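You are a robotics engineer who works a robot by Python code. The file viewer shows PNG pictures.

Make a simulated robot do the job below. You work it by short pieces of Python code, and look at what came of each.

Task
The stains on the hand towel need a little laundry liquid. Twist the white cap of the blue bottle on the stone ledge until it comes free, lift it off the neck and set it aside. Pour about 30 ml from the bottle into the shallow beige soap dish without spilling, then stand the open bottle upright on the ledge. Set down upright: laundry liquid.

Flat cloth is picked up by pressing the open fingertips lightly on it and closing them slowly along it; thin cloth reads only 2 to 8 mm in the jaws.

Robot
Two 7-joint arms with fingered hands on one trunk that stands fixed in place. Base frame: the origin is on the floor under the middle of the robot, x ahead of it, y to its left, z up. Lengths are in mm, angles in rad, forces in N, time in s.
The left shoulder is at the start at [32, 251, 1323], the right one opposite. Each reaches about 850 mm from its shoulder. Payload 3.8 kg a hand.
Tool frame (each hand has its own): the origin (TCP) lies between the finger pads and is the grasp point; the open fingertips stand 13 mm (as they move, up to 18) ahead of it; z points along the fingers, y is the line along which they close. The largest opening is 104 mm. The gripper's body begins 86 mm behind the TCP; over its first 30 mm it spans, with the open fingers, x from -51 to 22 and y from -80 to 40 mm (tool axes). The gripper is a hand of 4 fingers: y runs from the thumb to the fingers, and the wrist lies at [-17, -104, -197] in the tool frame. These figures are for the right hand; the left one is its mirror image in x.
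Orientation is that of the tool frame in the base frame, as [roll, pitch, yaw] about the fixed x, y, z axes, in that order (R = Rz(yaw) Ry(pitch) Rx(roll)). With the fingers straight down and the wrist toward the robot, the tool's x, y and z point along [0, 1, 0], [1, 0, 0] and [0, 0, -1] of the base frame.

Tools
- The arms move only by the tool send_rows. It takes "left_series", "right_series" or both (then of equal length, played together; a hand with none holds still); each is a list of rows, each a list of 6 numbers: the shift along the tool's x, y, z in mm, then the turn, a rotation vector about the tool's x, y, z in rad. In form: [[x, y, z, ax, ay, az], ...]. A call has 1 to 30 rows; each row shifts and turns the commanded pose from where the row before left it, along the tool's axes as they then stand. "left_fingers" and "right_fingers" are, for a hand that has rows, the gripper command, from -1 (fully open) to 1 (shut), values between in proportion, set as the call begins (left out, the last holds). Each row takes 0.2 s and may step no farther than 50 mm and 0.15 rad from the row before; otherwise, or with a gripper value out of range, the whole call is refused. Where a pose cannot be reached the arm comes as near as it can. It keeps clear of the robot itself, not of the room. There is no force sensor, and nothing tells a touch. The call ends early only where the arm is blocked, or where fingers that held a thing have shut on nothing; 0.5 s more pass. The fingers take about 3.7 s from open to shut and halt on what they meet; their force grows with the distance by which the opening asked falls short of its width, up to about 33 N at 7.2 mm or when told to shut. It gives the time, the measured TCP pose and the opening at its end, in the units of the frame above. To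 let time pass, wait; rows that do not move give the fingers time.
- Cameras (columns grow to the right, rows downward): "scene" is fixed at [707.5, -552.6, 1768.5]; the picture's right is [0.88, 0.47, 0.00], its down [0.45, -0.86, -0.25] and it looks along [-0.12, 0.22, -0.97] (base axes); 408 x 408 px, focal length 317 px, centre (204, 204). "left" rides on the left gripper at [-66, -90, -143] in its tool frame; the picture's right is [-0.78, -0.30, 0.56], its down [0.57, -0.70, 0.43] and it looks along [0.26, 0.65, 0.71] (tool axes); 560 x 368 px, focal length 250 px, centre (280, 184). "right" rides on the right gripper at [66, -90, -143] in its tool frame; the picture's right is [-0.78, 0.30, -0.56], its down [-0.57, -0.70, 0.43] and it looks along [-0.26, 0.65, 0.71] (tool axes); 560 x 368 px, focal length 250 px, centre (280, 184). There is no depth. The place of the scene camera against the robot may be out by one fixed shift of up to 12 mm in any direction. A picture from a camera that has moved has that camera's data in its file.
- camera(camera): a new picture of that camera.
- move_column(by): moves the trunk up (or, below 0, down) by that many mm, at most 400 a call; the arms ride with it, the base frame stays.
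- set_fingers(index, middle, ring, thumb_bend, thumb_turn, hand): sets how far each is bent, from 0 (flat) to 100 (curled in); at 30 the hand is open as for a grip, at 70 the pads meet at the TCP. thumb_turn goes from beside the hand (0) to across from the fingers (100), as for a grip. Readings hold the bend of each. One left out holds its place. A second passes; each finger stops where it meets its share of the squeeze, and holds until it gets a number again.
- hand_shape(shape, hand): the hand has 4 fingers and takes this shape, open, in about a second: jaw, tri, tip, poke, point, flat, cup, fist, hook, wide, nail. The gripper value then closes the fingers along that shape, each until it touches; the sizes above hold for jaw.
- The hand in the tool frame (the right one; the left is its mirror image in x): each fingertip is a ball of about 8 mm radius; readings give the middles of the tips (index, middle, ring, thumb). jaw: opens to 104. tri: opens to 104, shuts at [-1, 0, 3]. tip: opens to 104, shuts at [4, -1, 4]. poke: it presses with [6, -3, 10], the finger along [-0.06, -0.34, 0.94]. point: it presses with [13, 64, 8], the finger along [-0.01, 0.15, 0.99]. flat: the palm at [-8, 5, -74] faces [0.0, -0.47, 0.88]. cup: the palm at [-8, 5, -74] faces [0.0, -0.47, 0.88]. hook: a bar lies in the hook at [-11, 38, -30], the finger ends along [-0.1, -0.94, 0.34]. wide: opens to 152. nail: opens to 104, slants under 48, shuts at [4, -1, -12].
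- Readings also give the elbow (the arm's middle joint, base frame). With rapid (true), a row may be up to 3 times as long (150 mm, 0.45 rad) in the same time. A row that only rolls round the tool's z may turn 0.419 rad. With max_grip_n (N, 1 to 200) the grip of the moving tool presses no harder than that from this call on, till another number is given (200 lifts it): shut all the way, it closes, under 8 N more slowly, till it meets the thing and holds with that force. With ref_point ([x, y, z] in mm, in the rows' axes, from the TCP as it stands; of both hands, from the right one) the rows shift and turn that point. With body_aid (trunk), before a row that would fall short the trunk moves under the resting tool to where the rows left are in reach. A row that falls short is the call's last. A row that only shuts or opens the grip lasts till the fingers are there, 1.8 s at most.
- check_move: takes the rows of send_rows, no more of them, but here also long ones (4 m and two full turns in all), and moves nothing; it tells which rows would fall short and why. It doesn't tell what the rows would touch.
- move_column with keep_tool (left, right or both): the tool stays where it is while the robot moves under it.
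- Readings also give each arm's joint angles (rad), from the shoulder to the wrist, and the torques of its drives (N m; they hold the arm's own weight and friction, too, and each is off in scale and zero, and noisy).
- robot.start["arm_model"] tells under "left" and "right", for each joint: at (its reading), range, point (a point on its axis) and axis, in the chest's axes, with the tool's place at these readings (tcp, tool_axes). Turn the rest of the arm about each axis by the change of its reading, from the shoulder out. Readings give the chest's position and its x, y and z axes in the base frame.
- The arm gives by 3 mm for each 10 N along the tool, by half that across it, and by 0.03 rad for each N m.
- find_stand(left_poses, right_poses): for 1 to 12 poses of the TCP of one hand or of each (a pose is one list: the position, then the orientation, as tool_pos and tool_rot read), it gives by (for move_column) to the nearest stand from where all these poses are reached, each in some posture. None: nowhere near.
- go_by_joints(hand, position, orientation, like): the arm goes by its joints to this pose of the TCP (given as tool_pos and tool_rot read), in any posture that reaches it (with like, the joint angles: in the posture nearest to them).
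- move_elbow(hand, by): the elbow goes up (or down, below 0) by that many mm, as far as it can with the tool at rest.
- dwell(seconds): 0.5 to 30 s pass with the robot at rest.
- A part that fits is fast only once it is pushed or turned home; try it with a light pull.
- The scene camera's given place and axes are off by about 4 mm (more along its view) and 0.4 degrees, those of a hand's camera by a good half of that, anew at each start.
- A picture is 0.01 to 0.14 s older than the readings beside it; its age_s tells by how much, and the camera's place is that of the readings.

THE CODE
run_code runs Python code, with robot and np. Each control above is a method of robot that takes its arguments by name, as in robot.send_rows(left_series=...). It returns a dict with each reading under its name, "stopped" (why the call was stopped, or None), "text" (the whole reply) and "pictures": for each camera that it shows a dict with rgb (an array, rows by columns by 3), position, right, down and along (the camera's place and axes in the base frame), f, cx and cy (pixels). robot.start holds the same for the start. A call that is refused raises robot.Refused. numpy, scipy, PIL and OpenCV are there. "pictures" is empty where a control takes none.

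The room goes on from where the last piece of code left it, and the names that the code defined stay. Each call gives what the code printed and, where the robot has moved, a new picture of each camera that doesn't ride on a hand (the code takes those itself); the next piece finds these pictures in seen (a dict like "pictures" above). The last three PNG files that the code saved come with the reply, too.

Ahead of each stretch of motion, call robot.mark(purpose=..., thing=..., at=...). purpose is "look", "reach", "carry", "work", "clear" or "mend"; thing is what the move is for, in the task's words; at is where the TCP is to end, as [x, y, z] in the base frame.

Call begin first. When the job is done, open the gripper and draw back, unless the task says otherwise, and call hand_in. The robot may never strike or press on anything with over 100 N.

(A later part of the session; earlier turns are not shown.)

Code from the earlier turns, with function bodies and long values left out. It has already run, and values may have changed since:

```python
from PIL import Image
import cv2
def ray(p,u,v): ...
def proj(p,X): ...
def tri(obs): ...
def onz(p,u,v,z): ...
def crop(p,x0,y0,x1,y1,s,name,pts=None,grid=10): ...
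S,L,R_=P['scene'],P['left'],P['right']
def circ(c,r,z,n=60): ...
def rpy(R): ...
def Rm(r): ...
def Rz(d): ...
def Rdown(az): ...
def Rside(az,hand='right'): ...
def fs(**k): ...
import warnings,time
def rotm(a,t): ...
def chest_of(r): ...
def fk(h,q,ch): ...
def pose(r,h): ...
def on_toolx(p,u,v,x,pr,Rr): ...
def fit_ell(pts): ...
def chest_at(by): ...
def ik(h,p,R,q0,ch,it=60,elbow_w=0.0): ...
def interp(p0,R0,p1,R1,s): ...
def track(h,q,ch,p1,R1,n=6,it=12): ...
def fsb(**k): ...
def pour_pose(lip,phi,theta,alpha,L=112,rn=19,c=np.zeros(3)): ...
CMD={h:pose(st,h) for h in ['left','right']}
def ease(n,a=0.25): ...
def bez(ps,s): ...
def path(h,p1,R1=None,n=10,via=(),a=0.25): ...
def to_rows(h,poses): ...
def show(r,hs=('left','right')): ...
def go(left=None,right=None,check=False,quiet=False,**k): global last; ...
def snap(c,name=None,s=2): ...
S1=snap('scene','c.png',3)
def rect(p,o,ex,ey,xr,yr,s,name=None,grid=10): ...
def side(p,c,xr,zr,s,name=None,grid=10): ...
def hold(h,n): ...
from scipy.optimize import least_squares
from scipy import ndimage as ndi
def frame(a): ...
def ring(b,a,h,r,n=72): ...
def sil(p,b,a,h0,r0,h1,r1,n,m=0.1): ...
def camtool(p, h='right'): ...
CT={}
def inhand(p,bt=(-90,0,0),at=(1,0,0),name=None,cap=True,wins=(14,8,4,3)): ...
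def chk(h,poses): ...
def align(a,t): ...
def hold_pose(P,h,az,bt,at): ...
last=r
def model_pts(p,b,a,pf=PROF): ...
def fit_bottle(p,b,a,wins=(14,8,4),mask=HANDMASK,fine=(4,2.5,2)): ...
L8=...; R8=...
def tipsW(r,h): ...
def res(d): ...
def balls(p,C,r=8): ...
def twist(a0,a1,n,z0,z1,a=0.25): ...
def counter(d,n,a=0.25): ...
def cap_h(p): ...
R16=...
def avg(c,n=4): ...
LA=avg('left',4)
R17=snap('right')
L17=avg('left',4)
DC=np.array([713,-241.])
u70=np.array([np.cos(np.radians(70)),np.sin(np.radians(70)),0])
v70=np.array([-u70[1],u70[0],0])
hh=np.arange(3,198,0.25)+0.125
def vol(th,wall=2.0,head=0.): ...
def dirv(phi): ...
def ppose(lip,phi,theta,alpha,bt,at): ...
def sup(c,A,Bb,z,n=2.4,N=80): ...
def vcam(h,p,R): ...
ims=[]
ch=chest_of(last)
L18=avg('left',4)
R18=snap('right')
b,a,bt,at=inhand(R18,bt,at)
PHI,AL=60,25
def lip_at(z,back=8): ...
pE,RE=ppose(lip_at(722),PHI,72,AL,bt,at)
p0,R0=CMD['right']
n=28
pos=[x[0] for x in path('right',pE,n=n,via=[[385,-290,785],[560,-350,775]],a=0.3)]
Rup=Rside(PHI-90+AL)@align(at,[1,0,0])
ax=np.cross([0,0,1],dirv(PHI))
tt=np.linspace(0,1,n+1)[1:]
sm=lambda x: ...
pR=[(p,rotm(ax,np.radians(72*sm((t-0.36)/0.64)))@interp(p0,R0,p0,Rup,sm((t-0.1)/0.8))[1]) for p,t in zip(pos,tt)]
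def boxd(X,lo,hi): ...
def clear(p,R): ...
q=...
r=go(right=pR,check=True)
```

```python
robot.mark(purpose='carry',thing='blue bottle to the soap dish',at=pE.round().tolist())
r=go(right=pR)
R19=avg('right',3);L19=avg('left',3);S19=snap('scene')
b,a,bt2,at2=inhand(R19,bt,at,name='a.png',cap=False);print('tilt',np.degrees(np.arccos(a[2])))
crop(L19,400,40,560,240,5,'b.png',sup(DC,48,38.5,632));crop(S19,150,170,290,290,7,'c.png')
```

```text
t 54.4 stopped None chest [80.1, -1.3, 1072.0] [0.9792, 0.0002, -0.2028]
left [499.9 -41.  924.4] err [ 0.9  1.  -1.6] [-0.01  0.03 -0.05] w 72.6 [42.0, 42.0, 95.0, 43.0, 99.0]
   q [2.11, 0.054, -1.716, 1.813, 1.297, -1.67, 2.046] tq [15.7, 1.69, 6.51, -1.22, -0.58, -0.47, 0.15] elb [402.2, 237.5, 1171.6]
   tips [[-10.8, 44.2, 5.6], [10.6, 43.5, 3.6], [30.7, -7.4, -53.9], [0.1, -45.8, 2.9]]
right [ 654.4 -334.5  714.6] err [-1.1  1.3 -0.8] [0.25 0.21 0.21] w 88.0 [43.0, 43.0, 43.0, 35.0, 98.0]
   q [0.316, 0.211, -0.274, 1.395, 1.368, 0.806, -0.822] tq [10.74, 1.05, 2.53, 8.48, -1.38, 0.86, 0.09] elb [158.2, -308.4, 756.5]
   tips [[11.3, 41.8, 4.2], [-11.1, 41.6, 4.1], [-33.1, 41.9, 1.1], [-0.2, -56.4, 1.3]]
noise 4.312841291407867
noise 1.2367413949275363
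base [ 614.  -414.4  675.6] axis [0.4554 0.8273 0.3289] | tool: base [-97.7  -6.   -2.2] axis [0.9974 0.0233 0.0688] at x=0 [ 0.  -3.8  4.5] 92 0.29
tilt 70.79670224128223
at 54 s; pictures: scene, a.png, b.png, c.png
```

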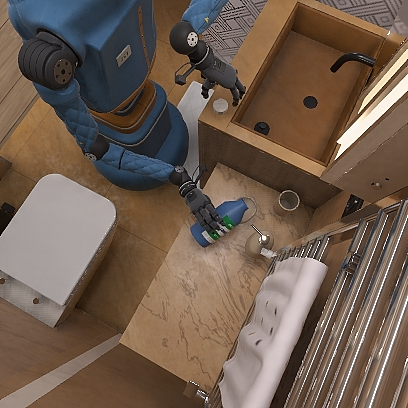

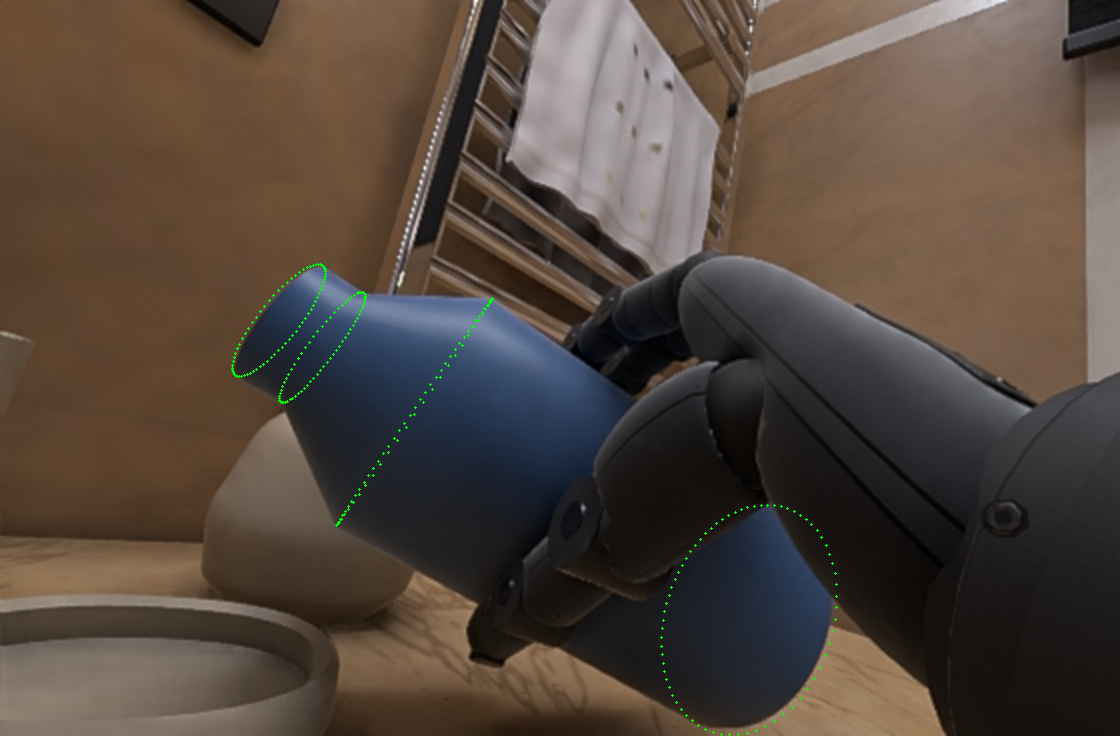

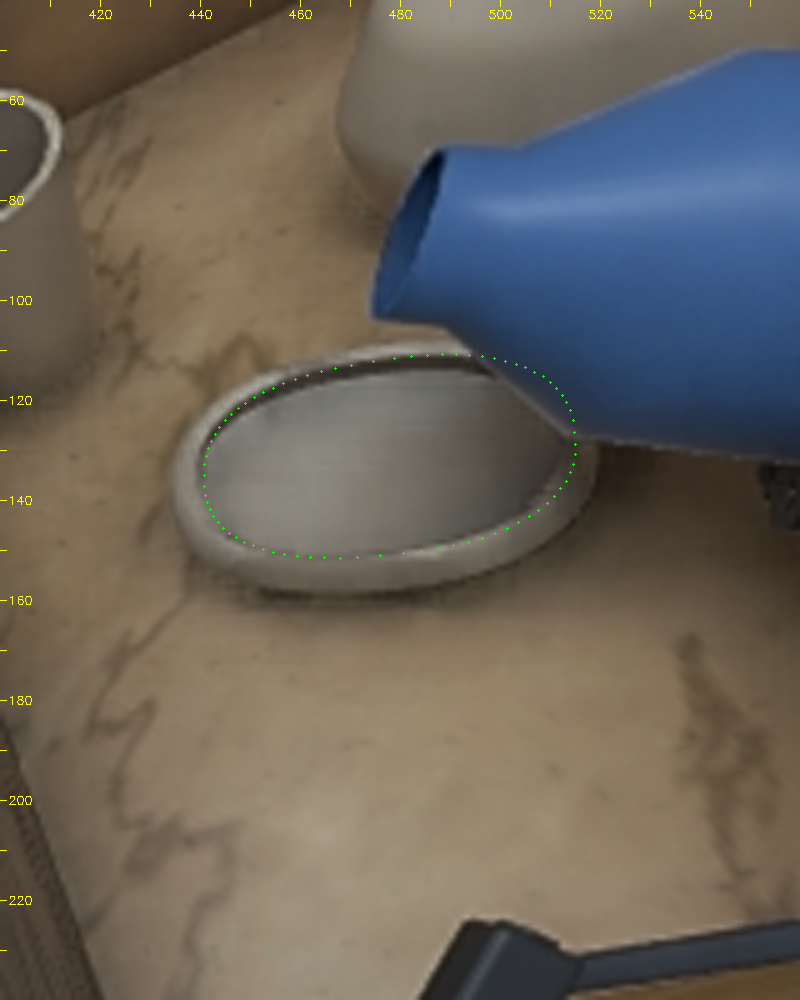

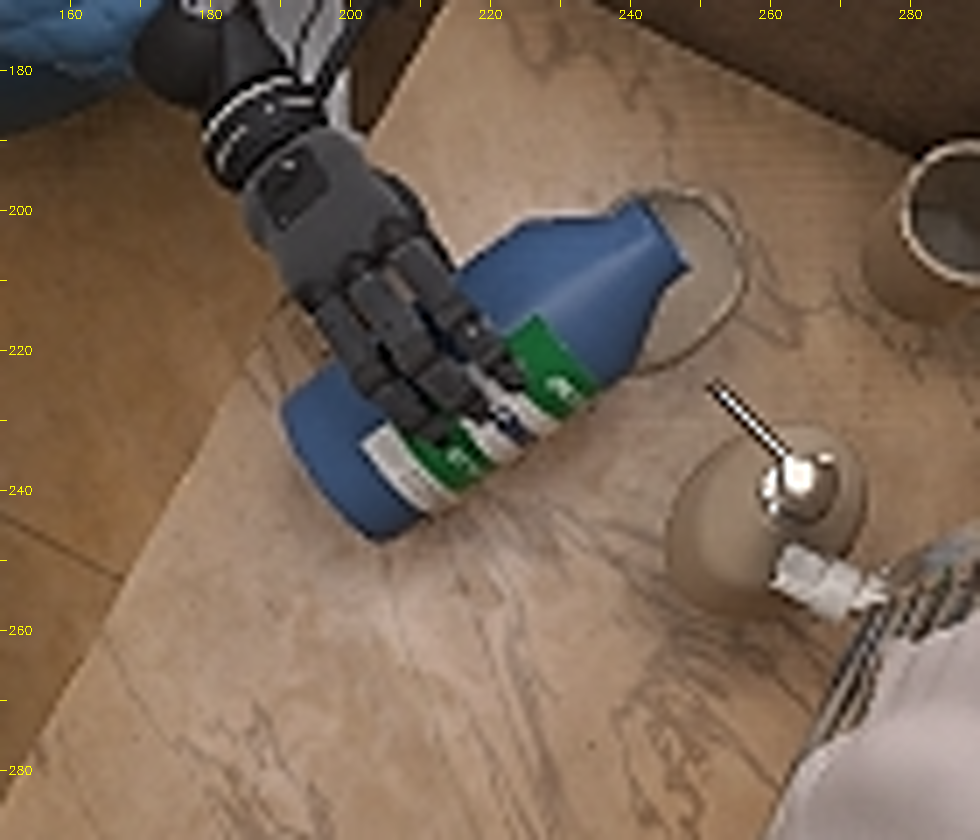

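```python
bt,at=bt2,at2
q=dict(R19);q['rgb']=(np.clip(R19['f32']/170,0,1)**0.8*255).astype(np.uint8)
A1=crop(q,0,280,190,368,8,'a.png');A2=crop(q,0,280,190,368,8,'a.png',np.vstack([sup(DC,48,38.5,632,N=200),sup(DC,47,37,624,N=200)]))
Image.fromarray(np.vstack([A1,A2])).save('a.png')
crop(L17,425,80,535,155,12,'b.png')
crop(L19,400,40,560,240,5,'c.png',np.vstack([ring(b,a,198,21.4),ring(b,a,148,43.8)]))
print(R19['position'])
```

```text
[ 531.5 -201.7  712. ]
at 54 s; pictures: a.png, b.png, c.png
```

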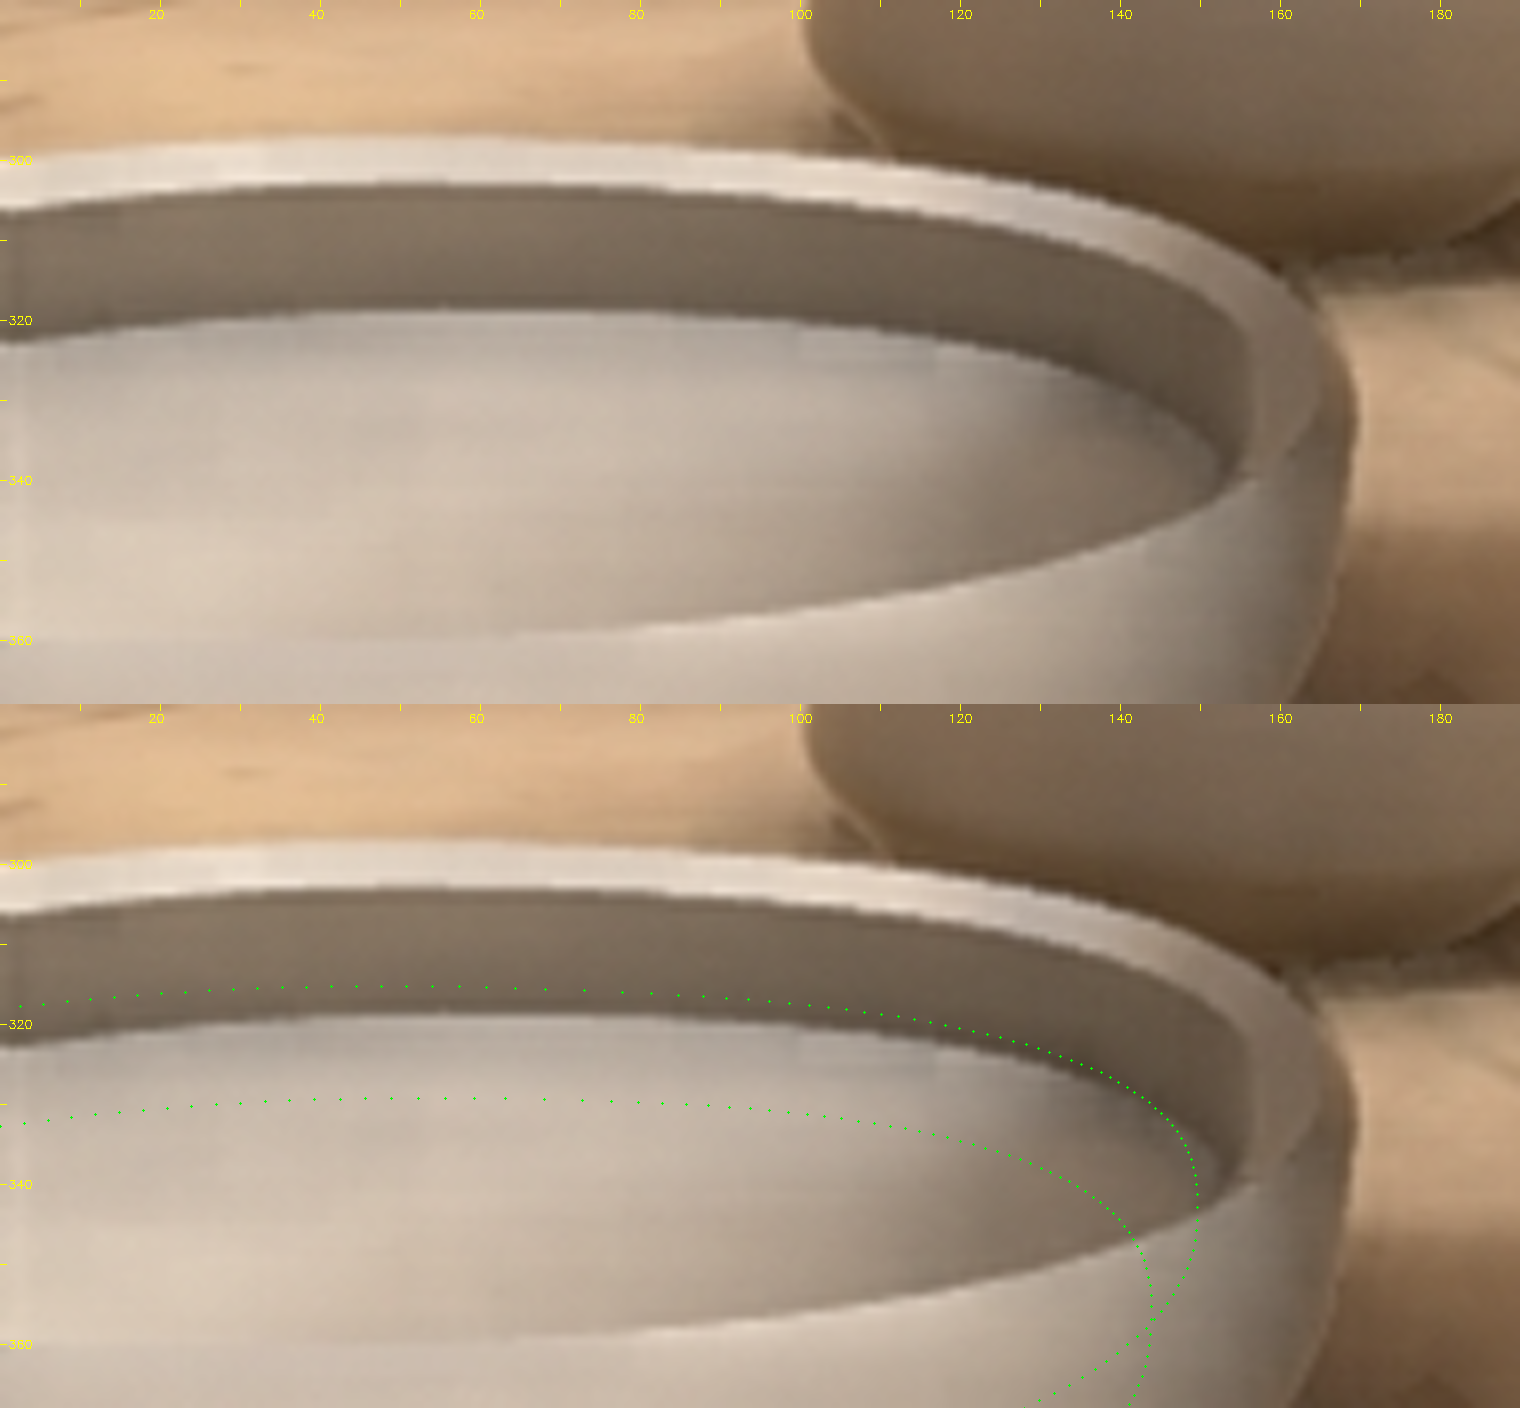

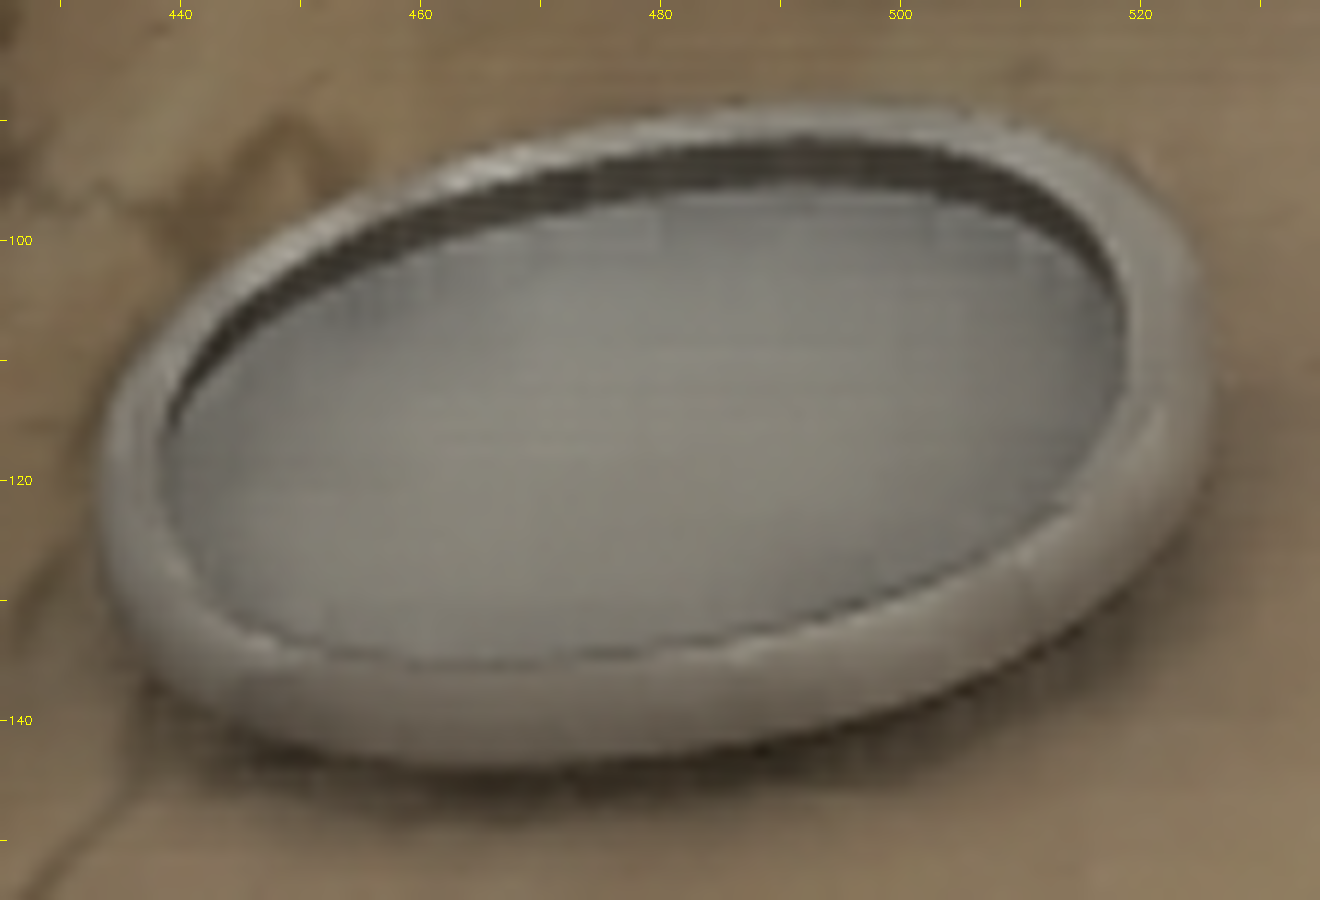

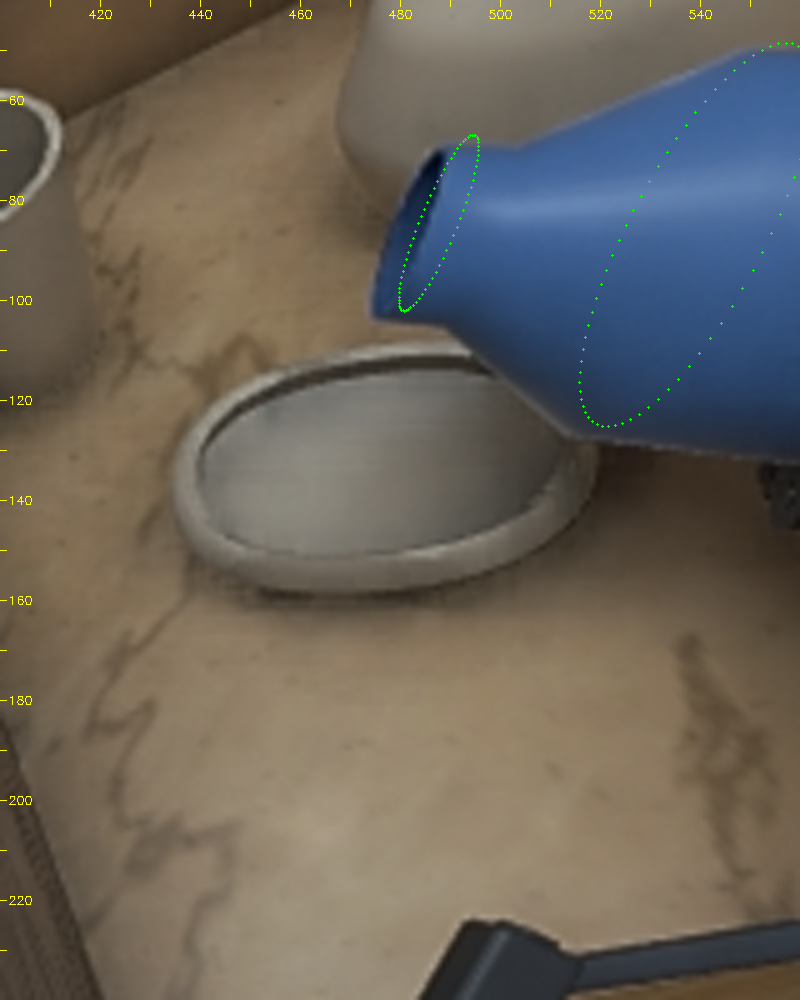

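```python
def refine(p,pts,w=2.5):
    pts=np.array(pts,float);t=np.gradient(pts,axis=0);t/=np.linalg.norm(t,axis=1)[:,None];n=np.stack([-t[:,1],t[:,0]],1)
    s=np.arange(-w-2,w+2.01,0.1);Q=pts[:,None]+n[:,None]*s[None,:,None]
    g=np.abs(ndi.gaussian_filter1d(ndi.map_coordinates(p['f32'].sum(2),[Q[...,1]-.5,Q[...,0]-.5],order=1,mode='nearest'),6,axis=1,order=1));g[:,:20]=0;g[:,-20:]=0
    return Q[np.arange(len(pts)),g.argmax(1)]
rt=refine(R19,[(3,306.2),(20,304.2),(40,303),(60,302.8),(80,303.5),(100,305),(120,307.5),(140,312),(150,317),(155.5,323)])
rf=refine(R19,[(3,322.7),(20,320.3),(40,319),(60,318.6),(80,319),(100,320.3),(120,323),(140,329),(150,334.5)])
rn=np.array([(155,340),(140,347.5),(120,352.7),(100,356),(80,358.5),(60,360),(30,360.5)])
cv=lambda l:np.array(l)/12+[425,80]
lt=refine(L17,cv([(200,345),(260,285),(350,232),(450,198),(560,170),(680,148),(810,137),(930,143),(1020,168),(1080,210),(1115,270),(1128,350)]),1)
lf=refine(L17,cv([(215,370),(300,298),(400,257),(520,222),(650,197),(800,184),(930,190),(1020,212),(1085,262)]),1)
ln=cv([(1100,450),(1060,510),(960,572),(850,610),(700,642),(560,660),(440,664),(330,655),(230,620),(180,560),(162,480)])
def hit(p,uv,z,off=np.zeros(3)):
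    uv=np.atleast_2d(uv);d=p['along']+np.outer((uv[:,0]-p['cx'])/p['f'],p['right'])+np.outer((uv[:,1]-p['cy'])/p['f'],p['down']);o=p['position']+off
    return o+d*((z-o[2])/d[:,2])[:,None]
def sd(X,c,A,Bb,n,an):
    d=X[:,:2]-c;x=d@[np.cos(an),np.sin(an)];y=d@[-np.sin(an),np.cos(an)];k=(np.abs(x/A)**n+np.abs(y/Bb)**n)**(1/n);return np.hypot(x,y)*(1-1/k)
def res(x):
    c=x[:2];z,A,Bb,n,an,dep,w=x[2:9];off=x[9:12];up,out=x[12:14];an=np.radians(an)
    return np.r_[sd(hit(R19,rt,z),c,A,Bb,n,an),sd(hit(R19,rf,z-dep),c,A-w,Bb-w,n,an),sd(hit(R19,rn,z+up),c,A+out,Bb+out,n,an)*.5,
      sd(hit(L17,lt,z,off),c,A,Bb,n,an),sd(hit(L17,lf,z-dep,off),c,A-w,Bb-w,n,an),sd(hit(L17,ln,z,off),c,A,Bb,n,an),(proj(L19,b+a*198-off)-[482.3,86.4])*.7,off[2]/4,(up-1)/1,(out-2)/1.5]
o=least_squares(res,[713,-241,638,48,38.5,2.4,70,9,1,0,0,0,1,2]);print(o.x.round(2),np.sqrt(np.mean(o.fun**2)));DF=o.x.copy()
from scipy.special import gamma
area=lambda A,Bb,n:4*A*Bb*gamma(1+1/n)**2/gamma(1+2/n)
print('area top',area(*DF[3:6]),'floor',area(DF[3]-DF[8],DF[4]-DF[8],DF[5]))
print('lip',b+a*198-20.4*np.cross(a,np.cross([0,0,1],a))/np.linalg.norm(np.cross([0,0,1],a)))
print('wall base',[onz(R19,u/2,v/2,612) for u,v in [(0,535),(200,541)]],[onz(R19,u/2,v/2,616) for u,v in [(0,535),(200,541)]])
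```

```text
[ 705.99 -242.49  642.37   45.91   37.17    2.37   71.4    10.15   -1.31    2.31   -6.99   -2.7     2.04    1.02] 0.350618405773146
area top 5683.69882416938 floor 6051.108733511493
lip [ 707.43783121 -244.70471351  721.49082693]
wall base [array([ 965. , -219.8,  612. ]), array([ 969.1, -320.6,  612. ])] [array([ 947.7, -219. ,  616. ]), array([ 951.6, -315.9,  616. ])]
at 54 s; pictures: none, as the robot has not moved
```

```python
DC=DF[:2].copy();ZR=DF[2];ANG=np.radians(DF[6]);u70=np.array([np.cos(ANG),np.sin(ANG),0]);v70=np.array([-u70[1],u70[0],0])
LOFF=DF[9:12]
def lipz(th): return np.interp(th,[70.8,75,79,82,84,90],[721.5,707,695,687,683,680])
def pp_(th): return ppose(np.r_[DC+[1,0],lipz(th)]-dirv(PHI)*np.interp(th,[70.8,79],[3,11]),PHI,th,AL,bt,at)
pE,RE=pp_(79)
robot.mark(purpose='work',thing='laundry liquid into the soap dish',at=pp_(85)[0].round().tolist())
r=go(right=path('right',pE,RE,n=7,a=0.35));TH=79
R20=avg('right',3);L20=avg('left',3)
b,a,bt2,at2=inhand(R20,bt,at,name='a.png',cap=False);print('tilt',np.degrees(np.arccos(a[2])))
crop(L20,400,60,560,200,6,'b.png');crop(R20,0,170,260,368,5,'c.png',np.vstack([sup(DC,DF[3],DF[4],ZR,N=200),sup(DC,DF[3]+1.3,DF[4]+1.3,ZR-10.15,N=200)]))
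```

```text
t 56.3 stopped None chest [80.0, -1.4, 1072.0] [0.9792, 0.0002, -0.2027]
left [499.9 -41.  924.4] err [ 0.9  1.  -1.6] [-0.01  0.03 -0.05] w 72.6 [42.0, 42.0, 95.0, 43.0, 99.0]
   q [2.11, 0.054, -1.716, 1.813, 1.297, -1.67, 2.046] tq [15.56, 1.96, 6.49, -1.46, -0.54, -0.44, 0.12] elb [402.2, 237.5, 1171.6]
   tips [[-10.8, 44.2, 5.6], [10.6, 43.5, 3.6], [30.7, -7.4, -53.9], [0.1, -45.8, 2.9]]
right [ 646.  -339.5  700.7] err [-1.6  0.8 -0.4] [0.08 0.22 0.28] w 88.0 [43.0, 43.0, 43.0, 35.0, 98.0]
   q [0.293, 0.216, -0.271, 1.395, 1.346, 0.794, -0.935] tq [10.52, 2.08, 2.3, 8.05, -1.46, 1.03, 0.2] elb [152.6, -311.3, 754.1]
   tips [[11.3, 41.8, 4.2], [-11.1, 41.6, 4.1], [-33.1, 41.9, 1.1], [-0.2, -56.4, 1.3]]
noise 2.0665081521739133
noise 4.375291149068323
base [ 601.9 -422.7  675.7] axis [0.4827 0.8565 0.1828] | tool: base [-98.2  -5.7  -2.2] axis [0.9977 0.0172 0.0657] at x=0 [ 0.  -4.   4.3] 95 0.32
tilt 79.4686332033922
at 56 s; pictures: scene, a.png, b.png, c.png
```

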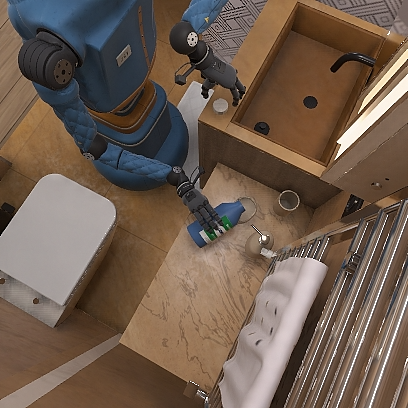

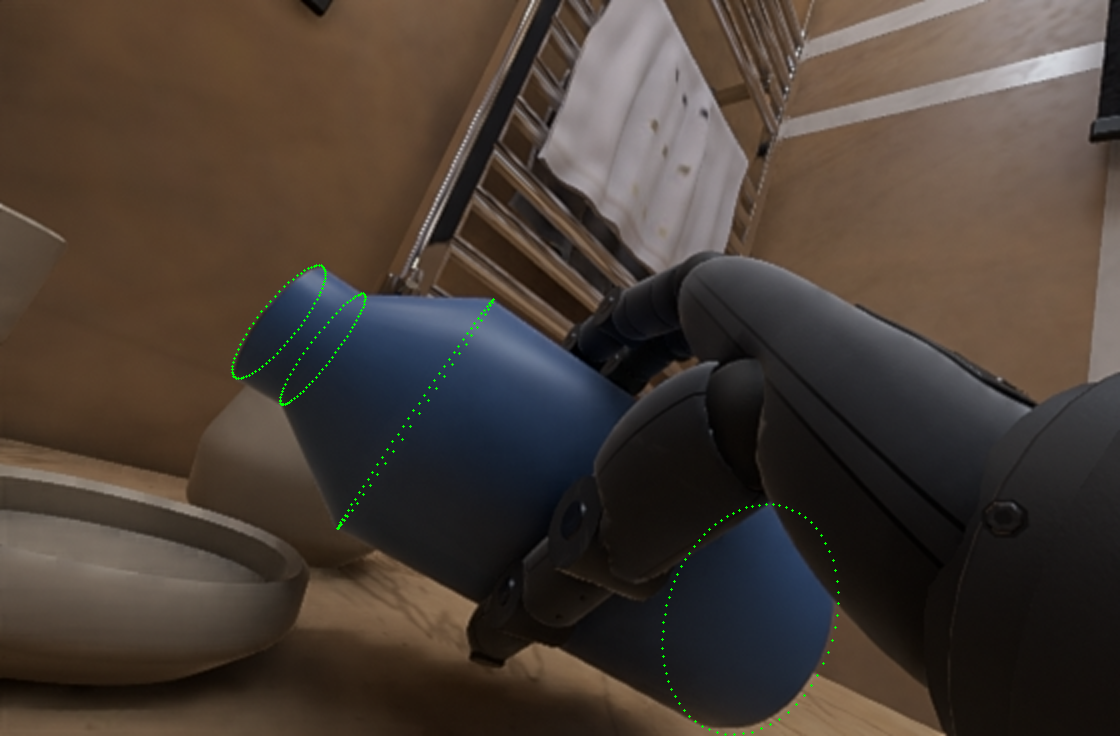

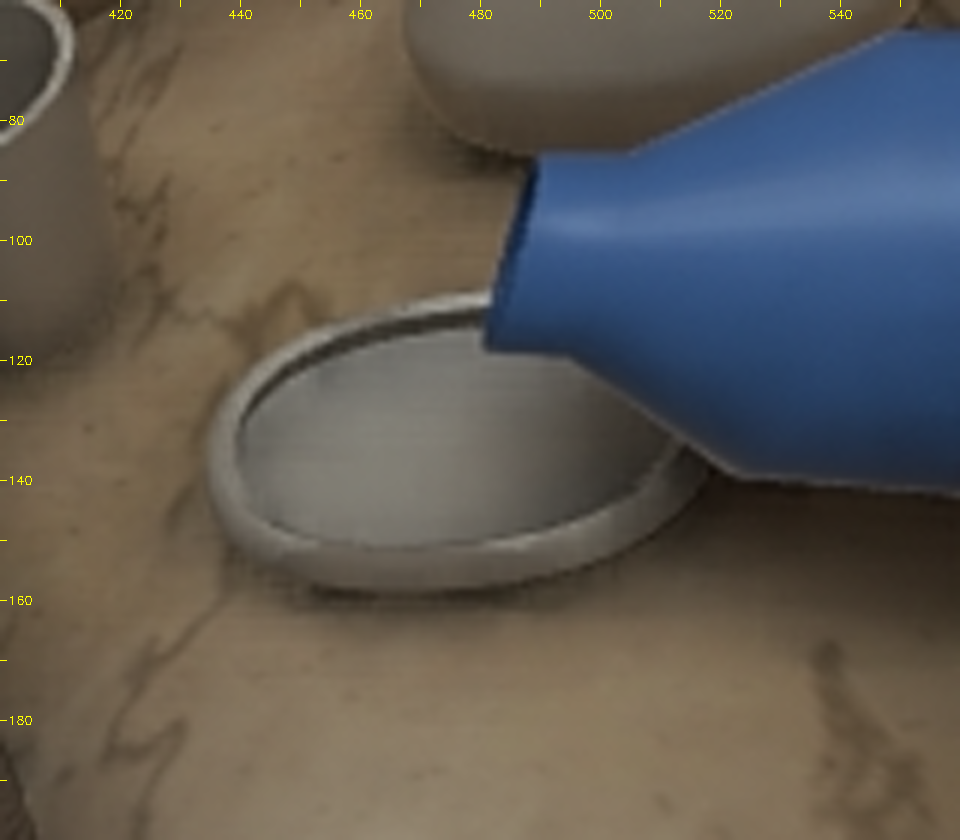

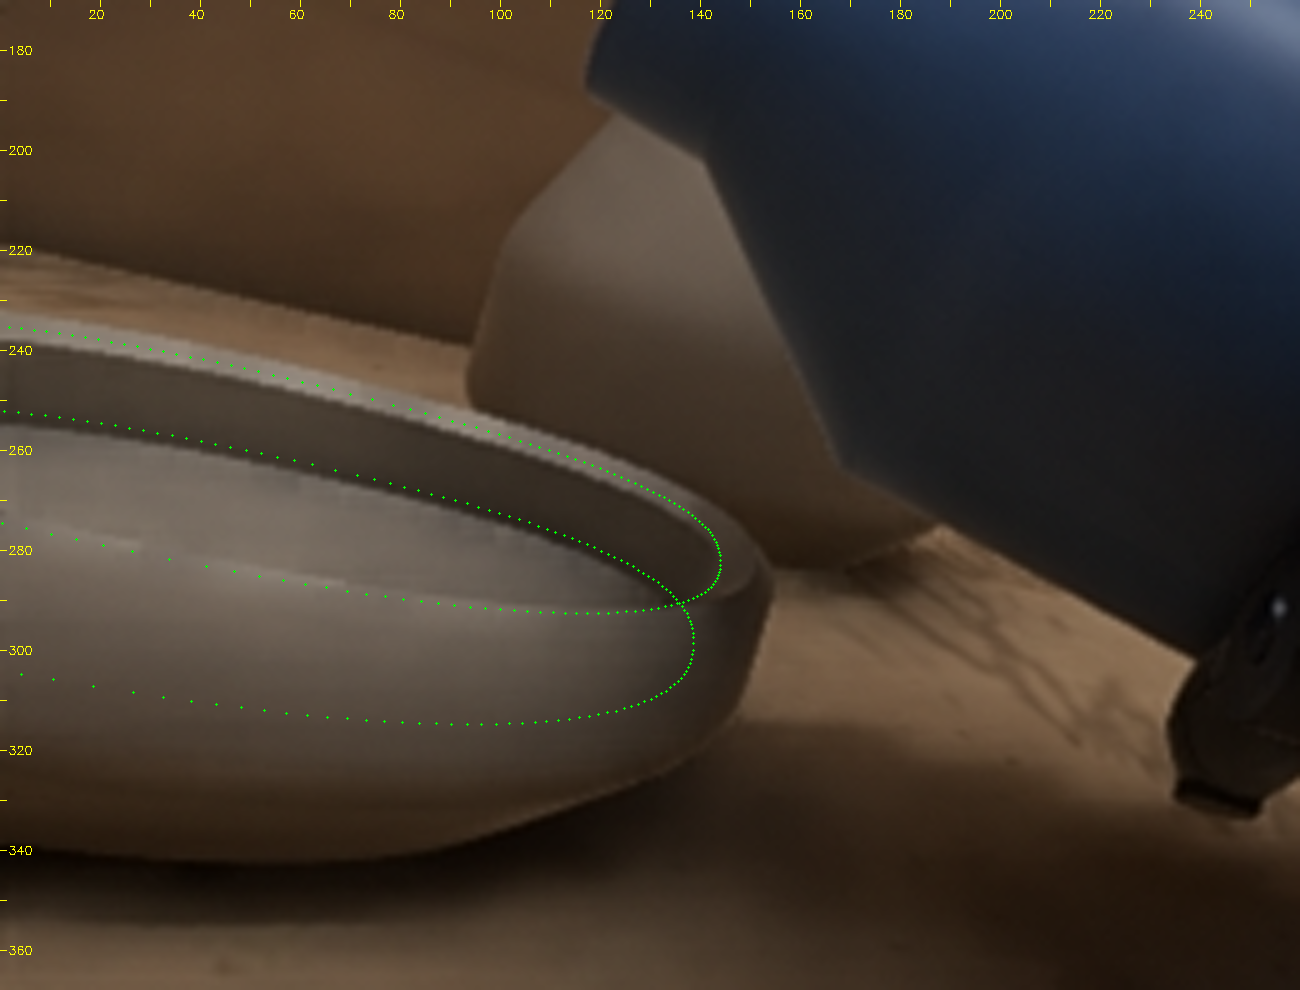

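```python
def wall_pts(zs,t0=-150,t1=-45,n=140):
    t=np.radians(np.linspace(t0,t1,n));nn=DF[5];rr=(np.abs(np.cos(t)/DF[3])**nn+np.abs(np.sin(t)/DF[4])**nn)**(-1/nn)
    xy=np.r_[DC,0]+(rr*np.cos(t))[:,None]*u70+(rr*np.sin(t))[:,None]*v70
    return xy[None]+np.array(zs)[:,None,None]*np.array([0,0,1.])
ZS=ZR+np.arange(6,-22,-0.1)
def samp(p,X):
    uv=proj(p,X).astype(np.float32)-.5;return cv2.remap(p.get('f32',p['rgb']).astype(np.float32),uv[...,0],uv[...,1],cv2.INTER_LINEAR,borderMode=cv2.BORDER_REPLICATE)
def wall_strip(p):
    W=samp(p,wall_pts(ZS,-140,-50));g=ndi.gaussian_filter1d(W.sum(2),4,axis=0,order=1)
    i=g[:120].argmin(0);x=np.arange(len(i));o=least_squares(lambda c:np.polyval(c,x/70-1)-i,[0,0,np.median(i)],loss='soft_l1',f_scale=1);top=np.polyval(o.x,x/70-1)
    yy=(np.arange(-20,170)[:,None]+top[None]).astype(np.float32);xx=np.broadcast_to(x[None],yy.shape).astype(np.float32)
    return cv2.remap(W,xx,yy,cv2.INTER_LINEAR,borderMode=cv2.BORDER_REPLICATE)   # row 20 = top edge of the wall, 0.1 mm a row
gx,gy=np.meshgrid(np.arange(-50,50.1,.5),np.arange(60,-60.1,-.5))
def floor_img(p,z=None): return samp(p,np.r_[DC,(ZR-10.15) if z is None else z]-LOFF+gx[...,None]*(-v70)+gy[...,None]*u70)
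FM=((gx-3)/27)**2+(gy/38)**2<1;FM&=~((gy<4)&(gx>20))&~((gy<-22)&(gx>5))
def scores(pr,pl):
    W=wall_strip(pr);pf=W[35:75].mean(0);hp=pf-ndi.median_filter(pf,(31,1),mode='nearest');s1=np.abs(ndi.gaussian_filter1d(hp,1,axis=0)).max()/pf.mean()
    F=ndi.gaussian_filter(floor_img(pl),(3,3,0));c=F/F.sum(2,keepdims=True);d=(c-FREF)[FM]
    return round(float(s1),3),round(float(np.abs(d-np.median(d,0)).max()),4),np.median(d,0).round(4)
F=ndi.gaussian_filter(floor_img(L20),(3,3,0));FREF=F/F.sum(2,keepdims=True)
for k in range(4):
    t0=time.time();pr,pl=snap('right'),snap('left');t1=time.time();print(scores(pr,pl),t1-t0,time.time()-t1)
def panel(pr,pl):
    g=lambda x:(np.clip(x/170,0,1)**0.8*255).astype(np.uint8)
    return np.hstack([cv2.resize(g(pr['rgb'][170:310,0:170].astype(float)),(292,241)),g(floor_img(pl)),cv2.resize(g(wall_strip(pr)),(140,241))])
A=panel(pr,pl);A[:,292:292+201][FM&~ndi.binary_erosion(FM)]=[0,255,0];Image.fromarray(cv2.resize(A,None,fx=2,fy=2)).save('a.png')
```

```text
(0.017, 0.0044, array([ 0.    , -0.0001,  0.    ], dtype=float32)) 1.0720775127410889 0.024917125701904297
(0.018, 0.0035, array([-0.    , -0.0001,  0.0002], dtype=float32)) 0.6855812072753906 0.01865100860595703
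(0.019, 0.0034, array([-0.0002, -0.0001,  0.0003], dtype=float32)) 0.6268966197967529 0.015204429626464844
(0.016, 0.0031, array([-0.0002, -0.0002,  0.0004], dtype=float32)) 0.6651995182037354 0.016898632049560547
at 56 s; pictures: a.png
```

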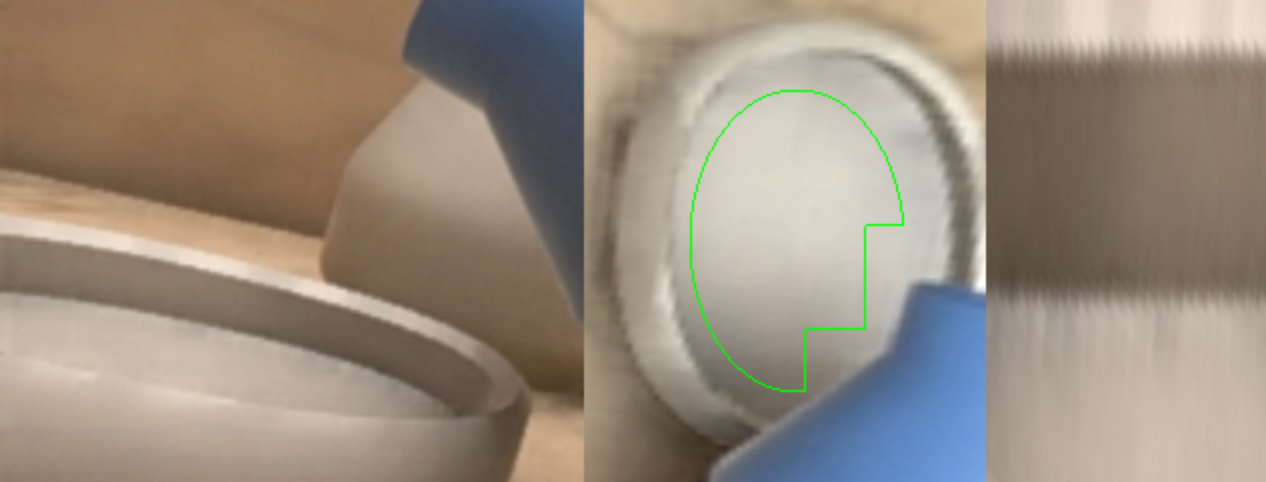

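```python
FM=(((gx-3)/27)**2+(gy/38)**2<1)&(gy>-10)&~((gy<8)&(gx>16))
LOG=[]
def tilt_to(th,n=2):
    global TH
    r=go(right=[pp_(t) for t in np.linspace(TH,th,n+1)[1:]],quiet=True);TH=th;return r
def obs(r):
    pr,pl=snap('right'),snap('left');s=scores(pr,pl);tl=np.degrees(np.arccos((camtool(pr)[1]@at)[2]))
    LOG.append(dict(t=r['t'],th=TH,tl=tl,pr=pr,pl=pl,s=s));print(r['t'],round(TH,2),round(tl,2),s);return s
def montage(ls,name='a.png',cols=2):
    ims=[]
    for l in ls:
        A=panel(l['pr'],l['pl']).copy();cv2.putText(A,'%.1f s %.2f'%(l['t'],l['tl']),(4,16),0,0.5,(255,255,0),1);ims.append(A)
    while len(ims)%cols:ims.append(ims[0]*0)
    Image.fromarray(np.vstack([np.hstack(ims[i:i+cols]) for i in range(0,len(ims),cols)])).save(name)
wet=lambda s:s[0]>0.06 or s[1]>0.014 or np.abs(s[2]).max()>0.008
found=False
try:
    for th in [80.2,81.2,82,82.6,83.2,83.7,84.2,84.7,85.2,85.7]:
        r=tilt_to(th);s=obs(r)
        if r['stopped']:break
        if wet(s):
            found=True;obs(robot.dwell(seconds=0.5));break
finally:
    if found:
        TH_ON=TH;r=tilt_to(TH-1.6);obs(r)
montage(LOG[-6:])
```

```text
57.2 80.2 80.28 (0.029, 0.0025, array([-0.0001,  0.0001,  0.0001], dtype=float32))
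58.1 81.2 81.11 (0.019, 0.0025, array([ 0., -0.,  0.], dtype=float32))
59.0 82 81.95 (0.019, 0.0025, array([-0.    ,  0.0001,  0.    ], dtype=float32))
59.6 82.6 82.55 (0.029, 0.0026, array([ 0.0002, -0.0001, -0.0001], dtype=float32))
61.9 83.2 83.33 (0.034, 0.0024, array([-0.0001, -0.    ,  0.0002], dtype=float32))
64.1 83.7 83.81 (0.027, 0.0024, array([-0.0001, -0.0002,  0.0003], dtype=float32))
66.2 84.2 84.48 (0.015, 0.0025, array([-0.0001,  0.0001,  0.0001], dtype=float32))
68.8 84.7 84.96 (0.16, 0.0706, array([-0.0002, -0.0001,  0.0004], dtype=float32))
71.0 84.7 84.96 (0.026, 0.0918, array([-0.    ,  0.    ,  0.0003], dtype=float32))
73.5 83.1 83.13 (0.022, 0.0767, array([-0.0006,  0.0003,  0.0006], dtype=float32))
at 75 s; pictures: scene, a.png
```

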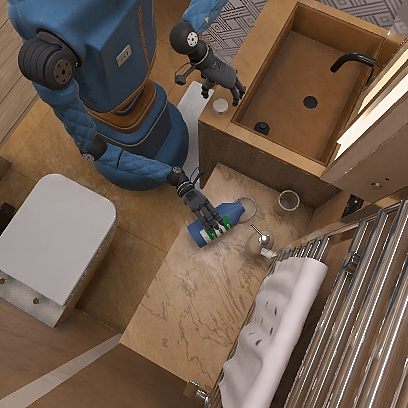

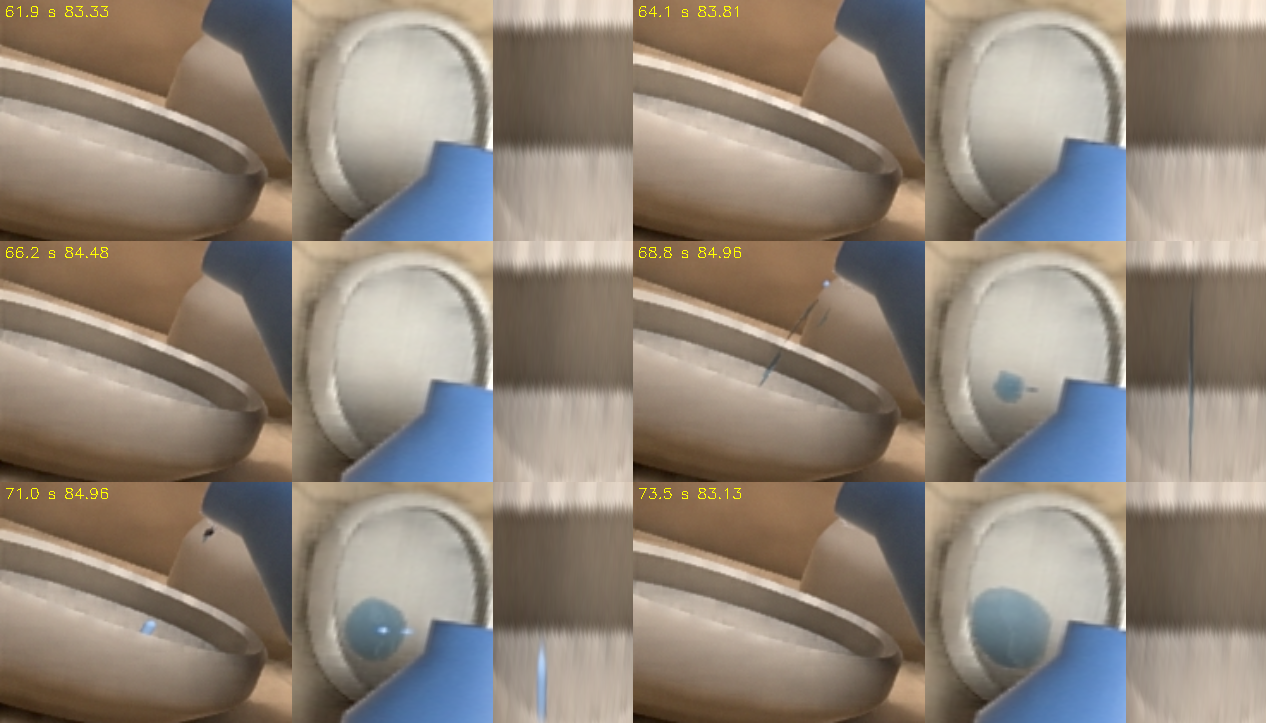

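```python
R21=avg('right',3);L21=avg('left',4);S21=avg('scene',2)
def big(p,z): return rect(p,np.r_[DC,z]-LOFF,-v70,u70,(-60,50),(-60,60),4)
Image.fromarray(np.hstack([big(p,ZR-10.15) for p in [LOG[-3]['pl'],LOG[-2]['pl'],LOG[-1]['pl'],L21]])).save('a.png')
def vplane(p): 
    q=dict(p);q['rgb']=(np.clip(p['rgb']/170,0,1)**0.8*255).astype(np.uint8);return rect(q,np.r_[DC+[1,0],0],-dirv(PHI),[0,0,1],(-35,80),(600,700),5)
Image.fromarray(np.hstack([vplane(p) for p in [LOG[-3]['pr'],LOG[-2]['pr'],R21]])).save('b.png')
crop(S21,220,188,265,232,20,'c.png')
show(last,['right'])
```

```text
noise 3.429815282091097
noise 4.200257181677019
noise 0.7900847430475458
t 73.5 stopped None chest [80.1, -1.4, 1072.0] [0.9792, 0.0002, -0.2028]
right [ 646.3 -337.9  696. ] err [-1.7  1.8 -2.3] [0.27 0.18 0.38] w 88.1 [43.0, 43.0, 43.0, 35.0, 98.0]
   q [0.297, 0.229, -0.29, 1.384, 1.347, 0.799, -0.988] tq [11.24, 1.93, 2.5, 8.25, -1.37, 0.97, 0.14] elb [153.3, -316.0, 760.2]
   tips [[11.3, 41.8, 4.2], [-11.1, 41.6, 4.1], [-33.1, 41.9, 1.1], [0.1, -56.9, 1.7]]
at 76 s; pictures: a.png, b.png, c.png
```

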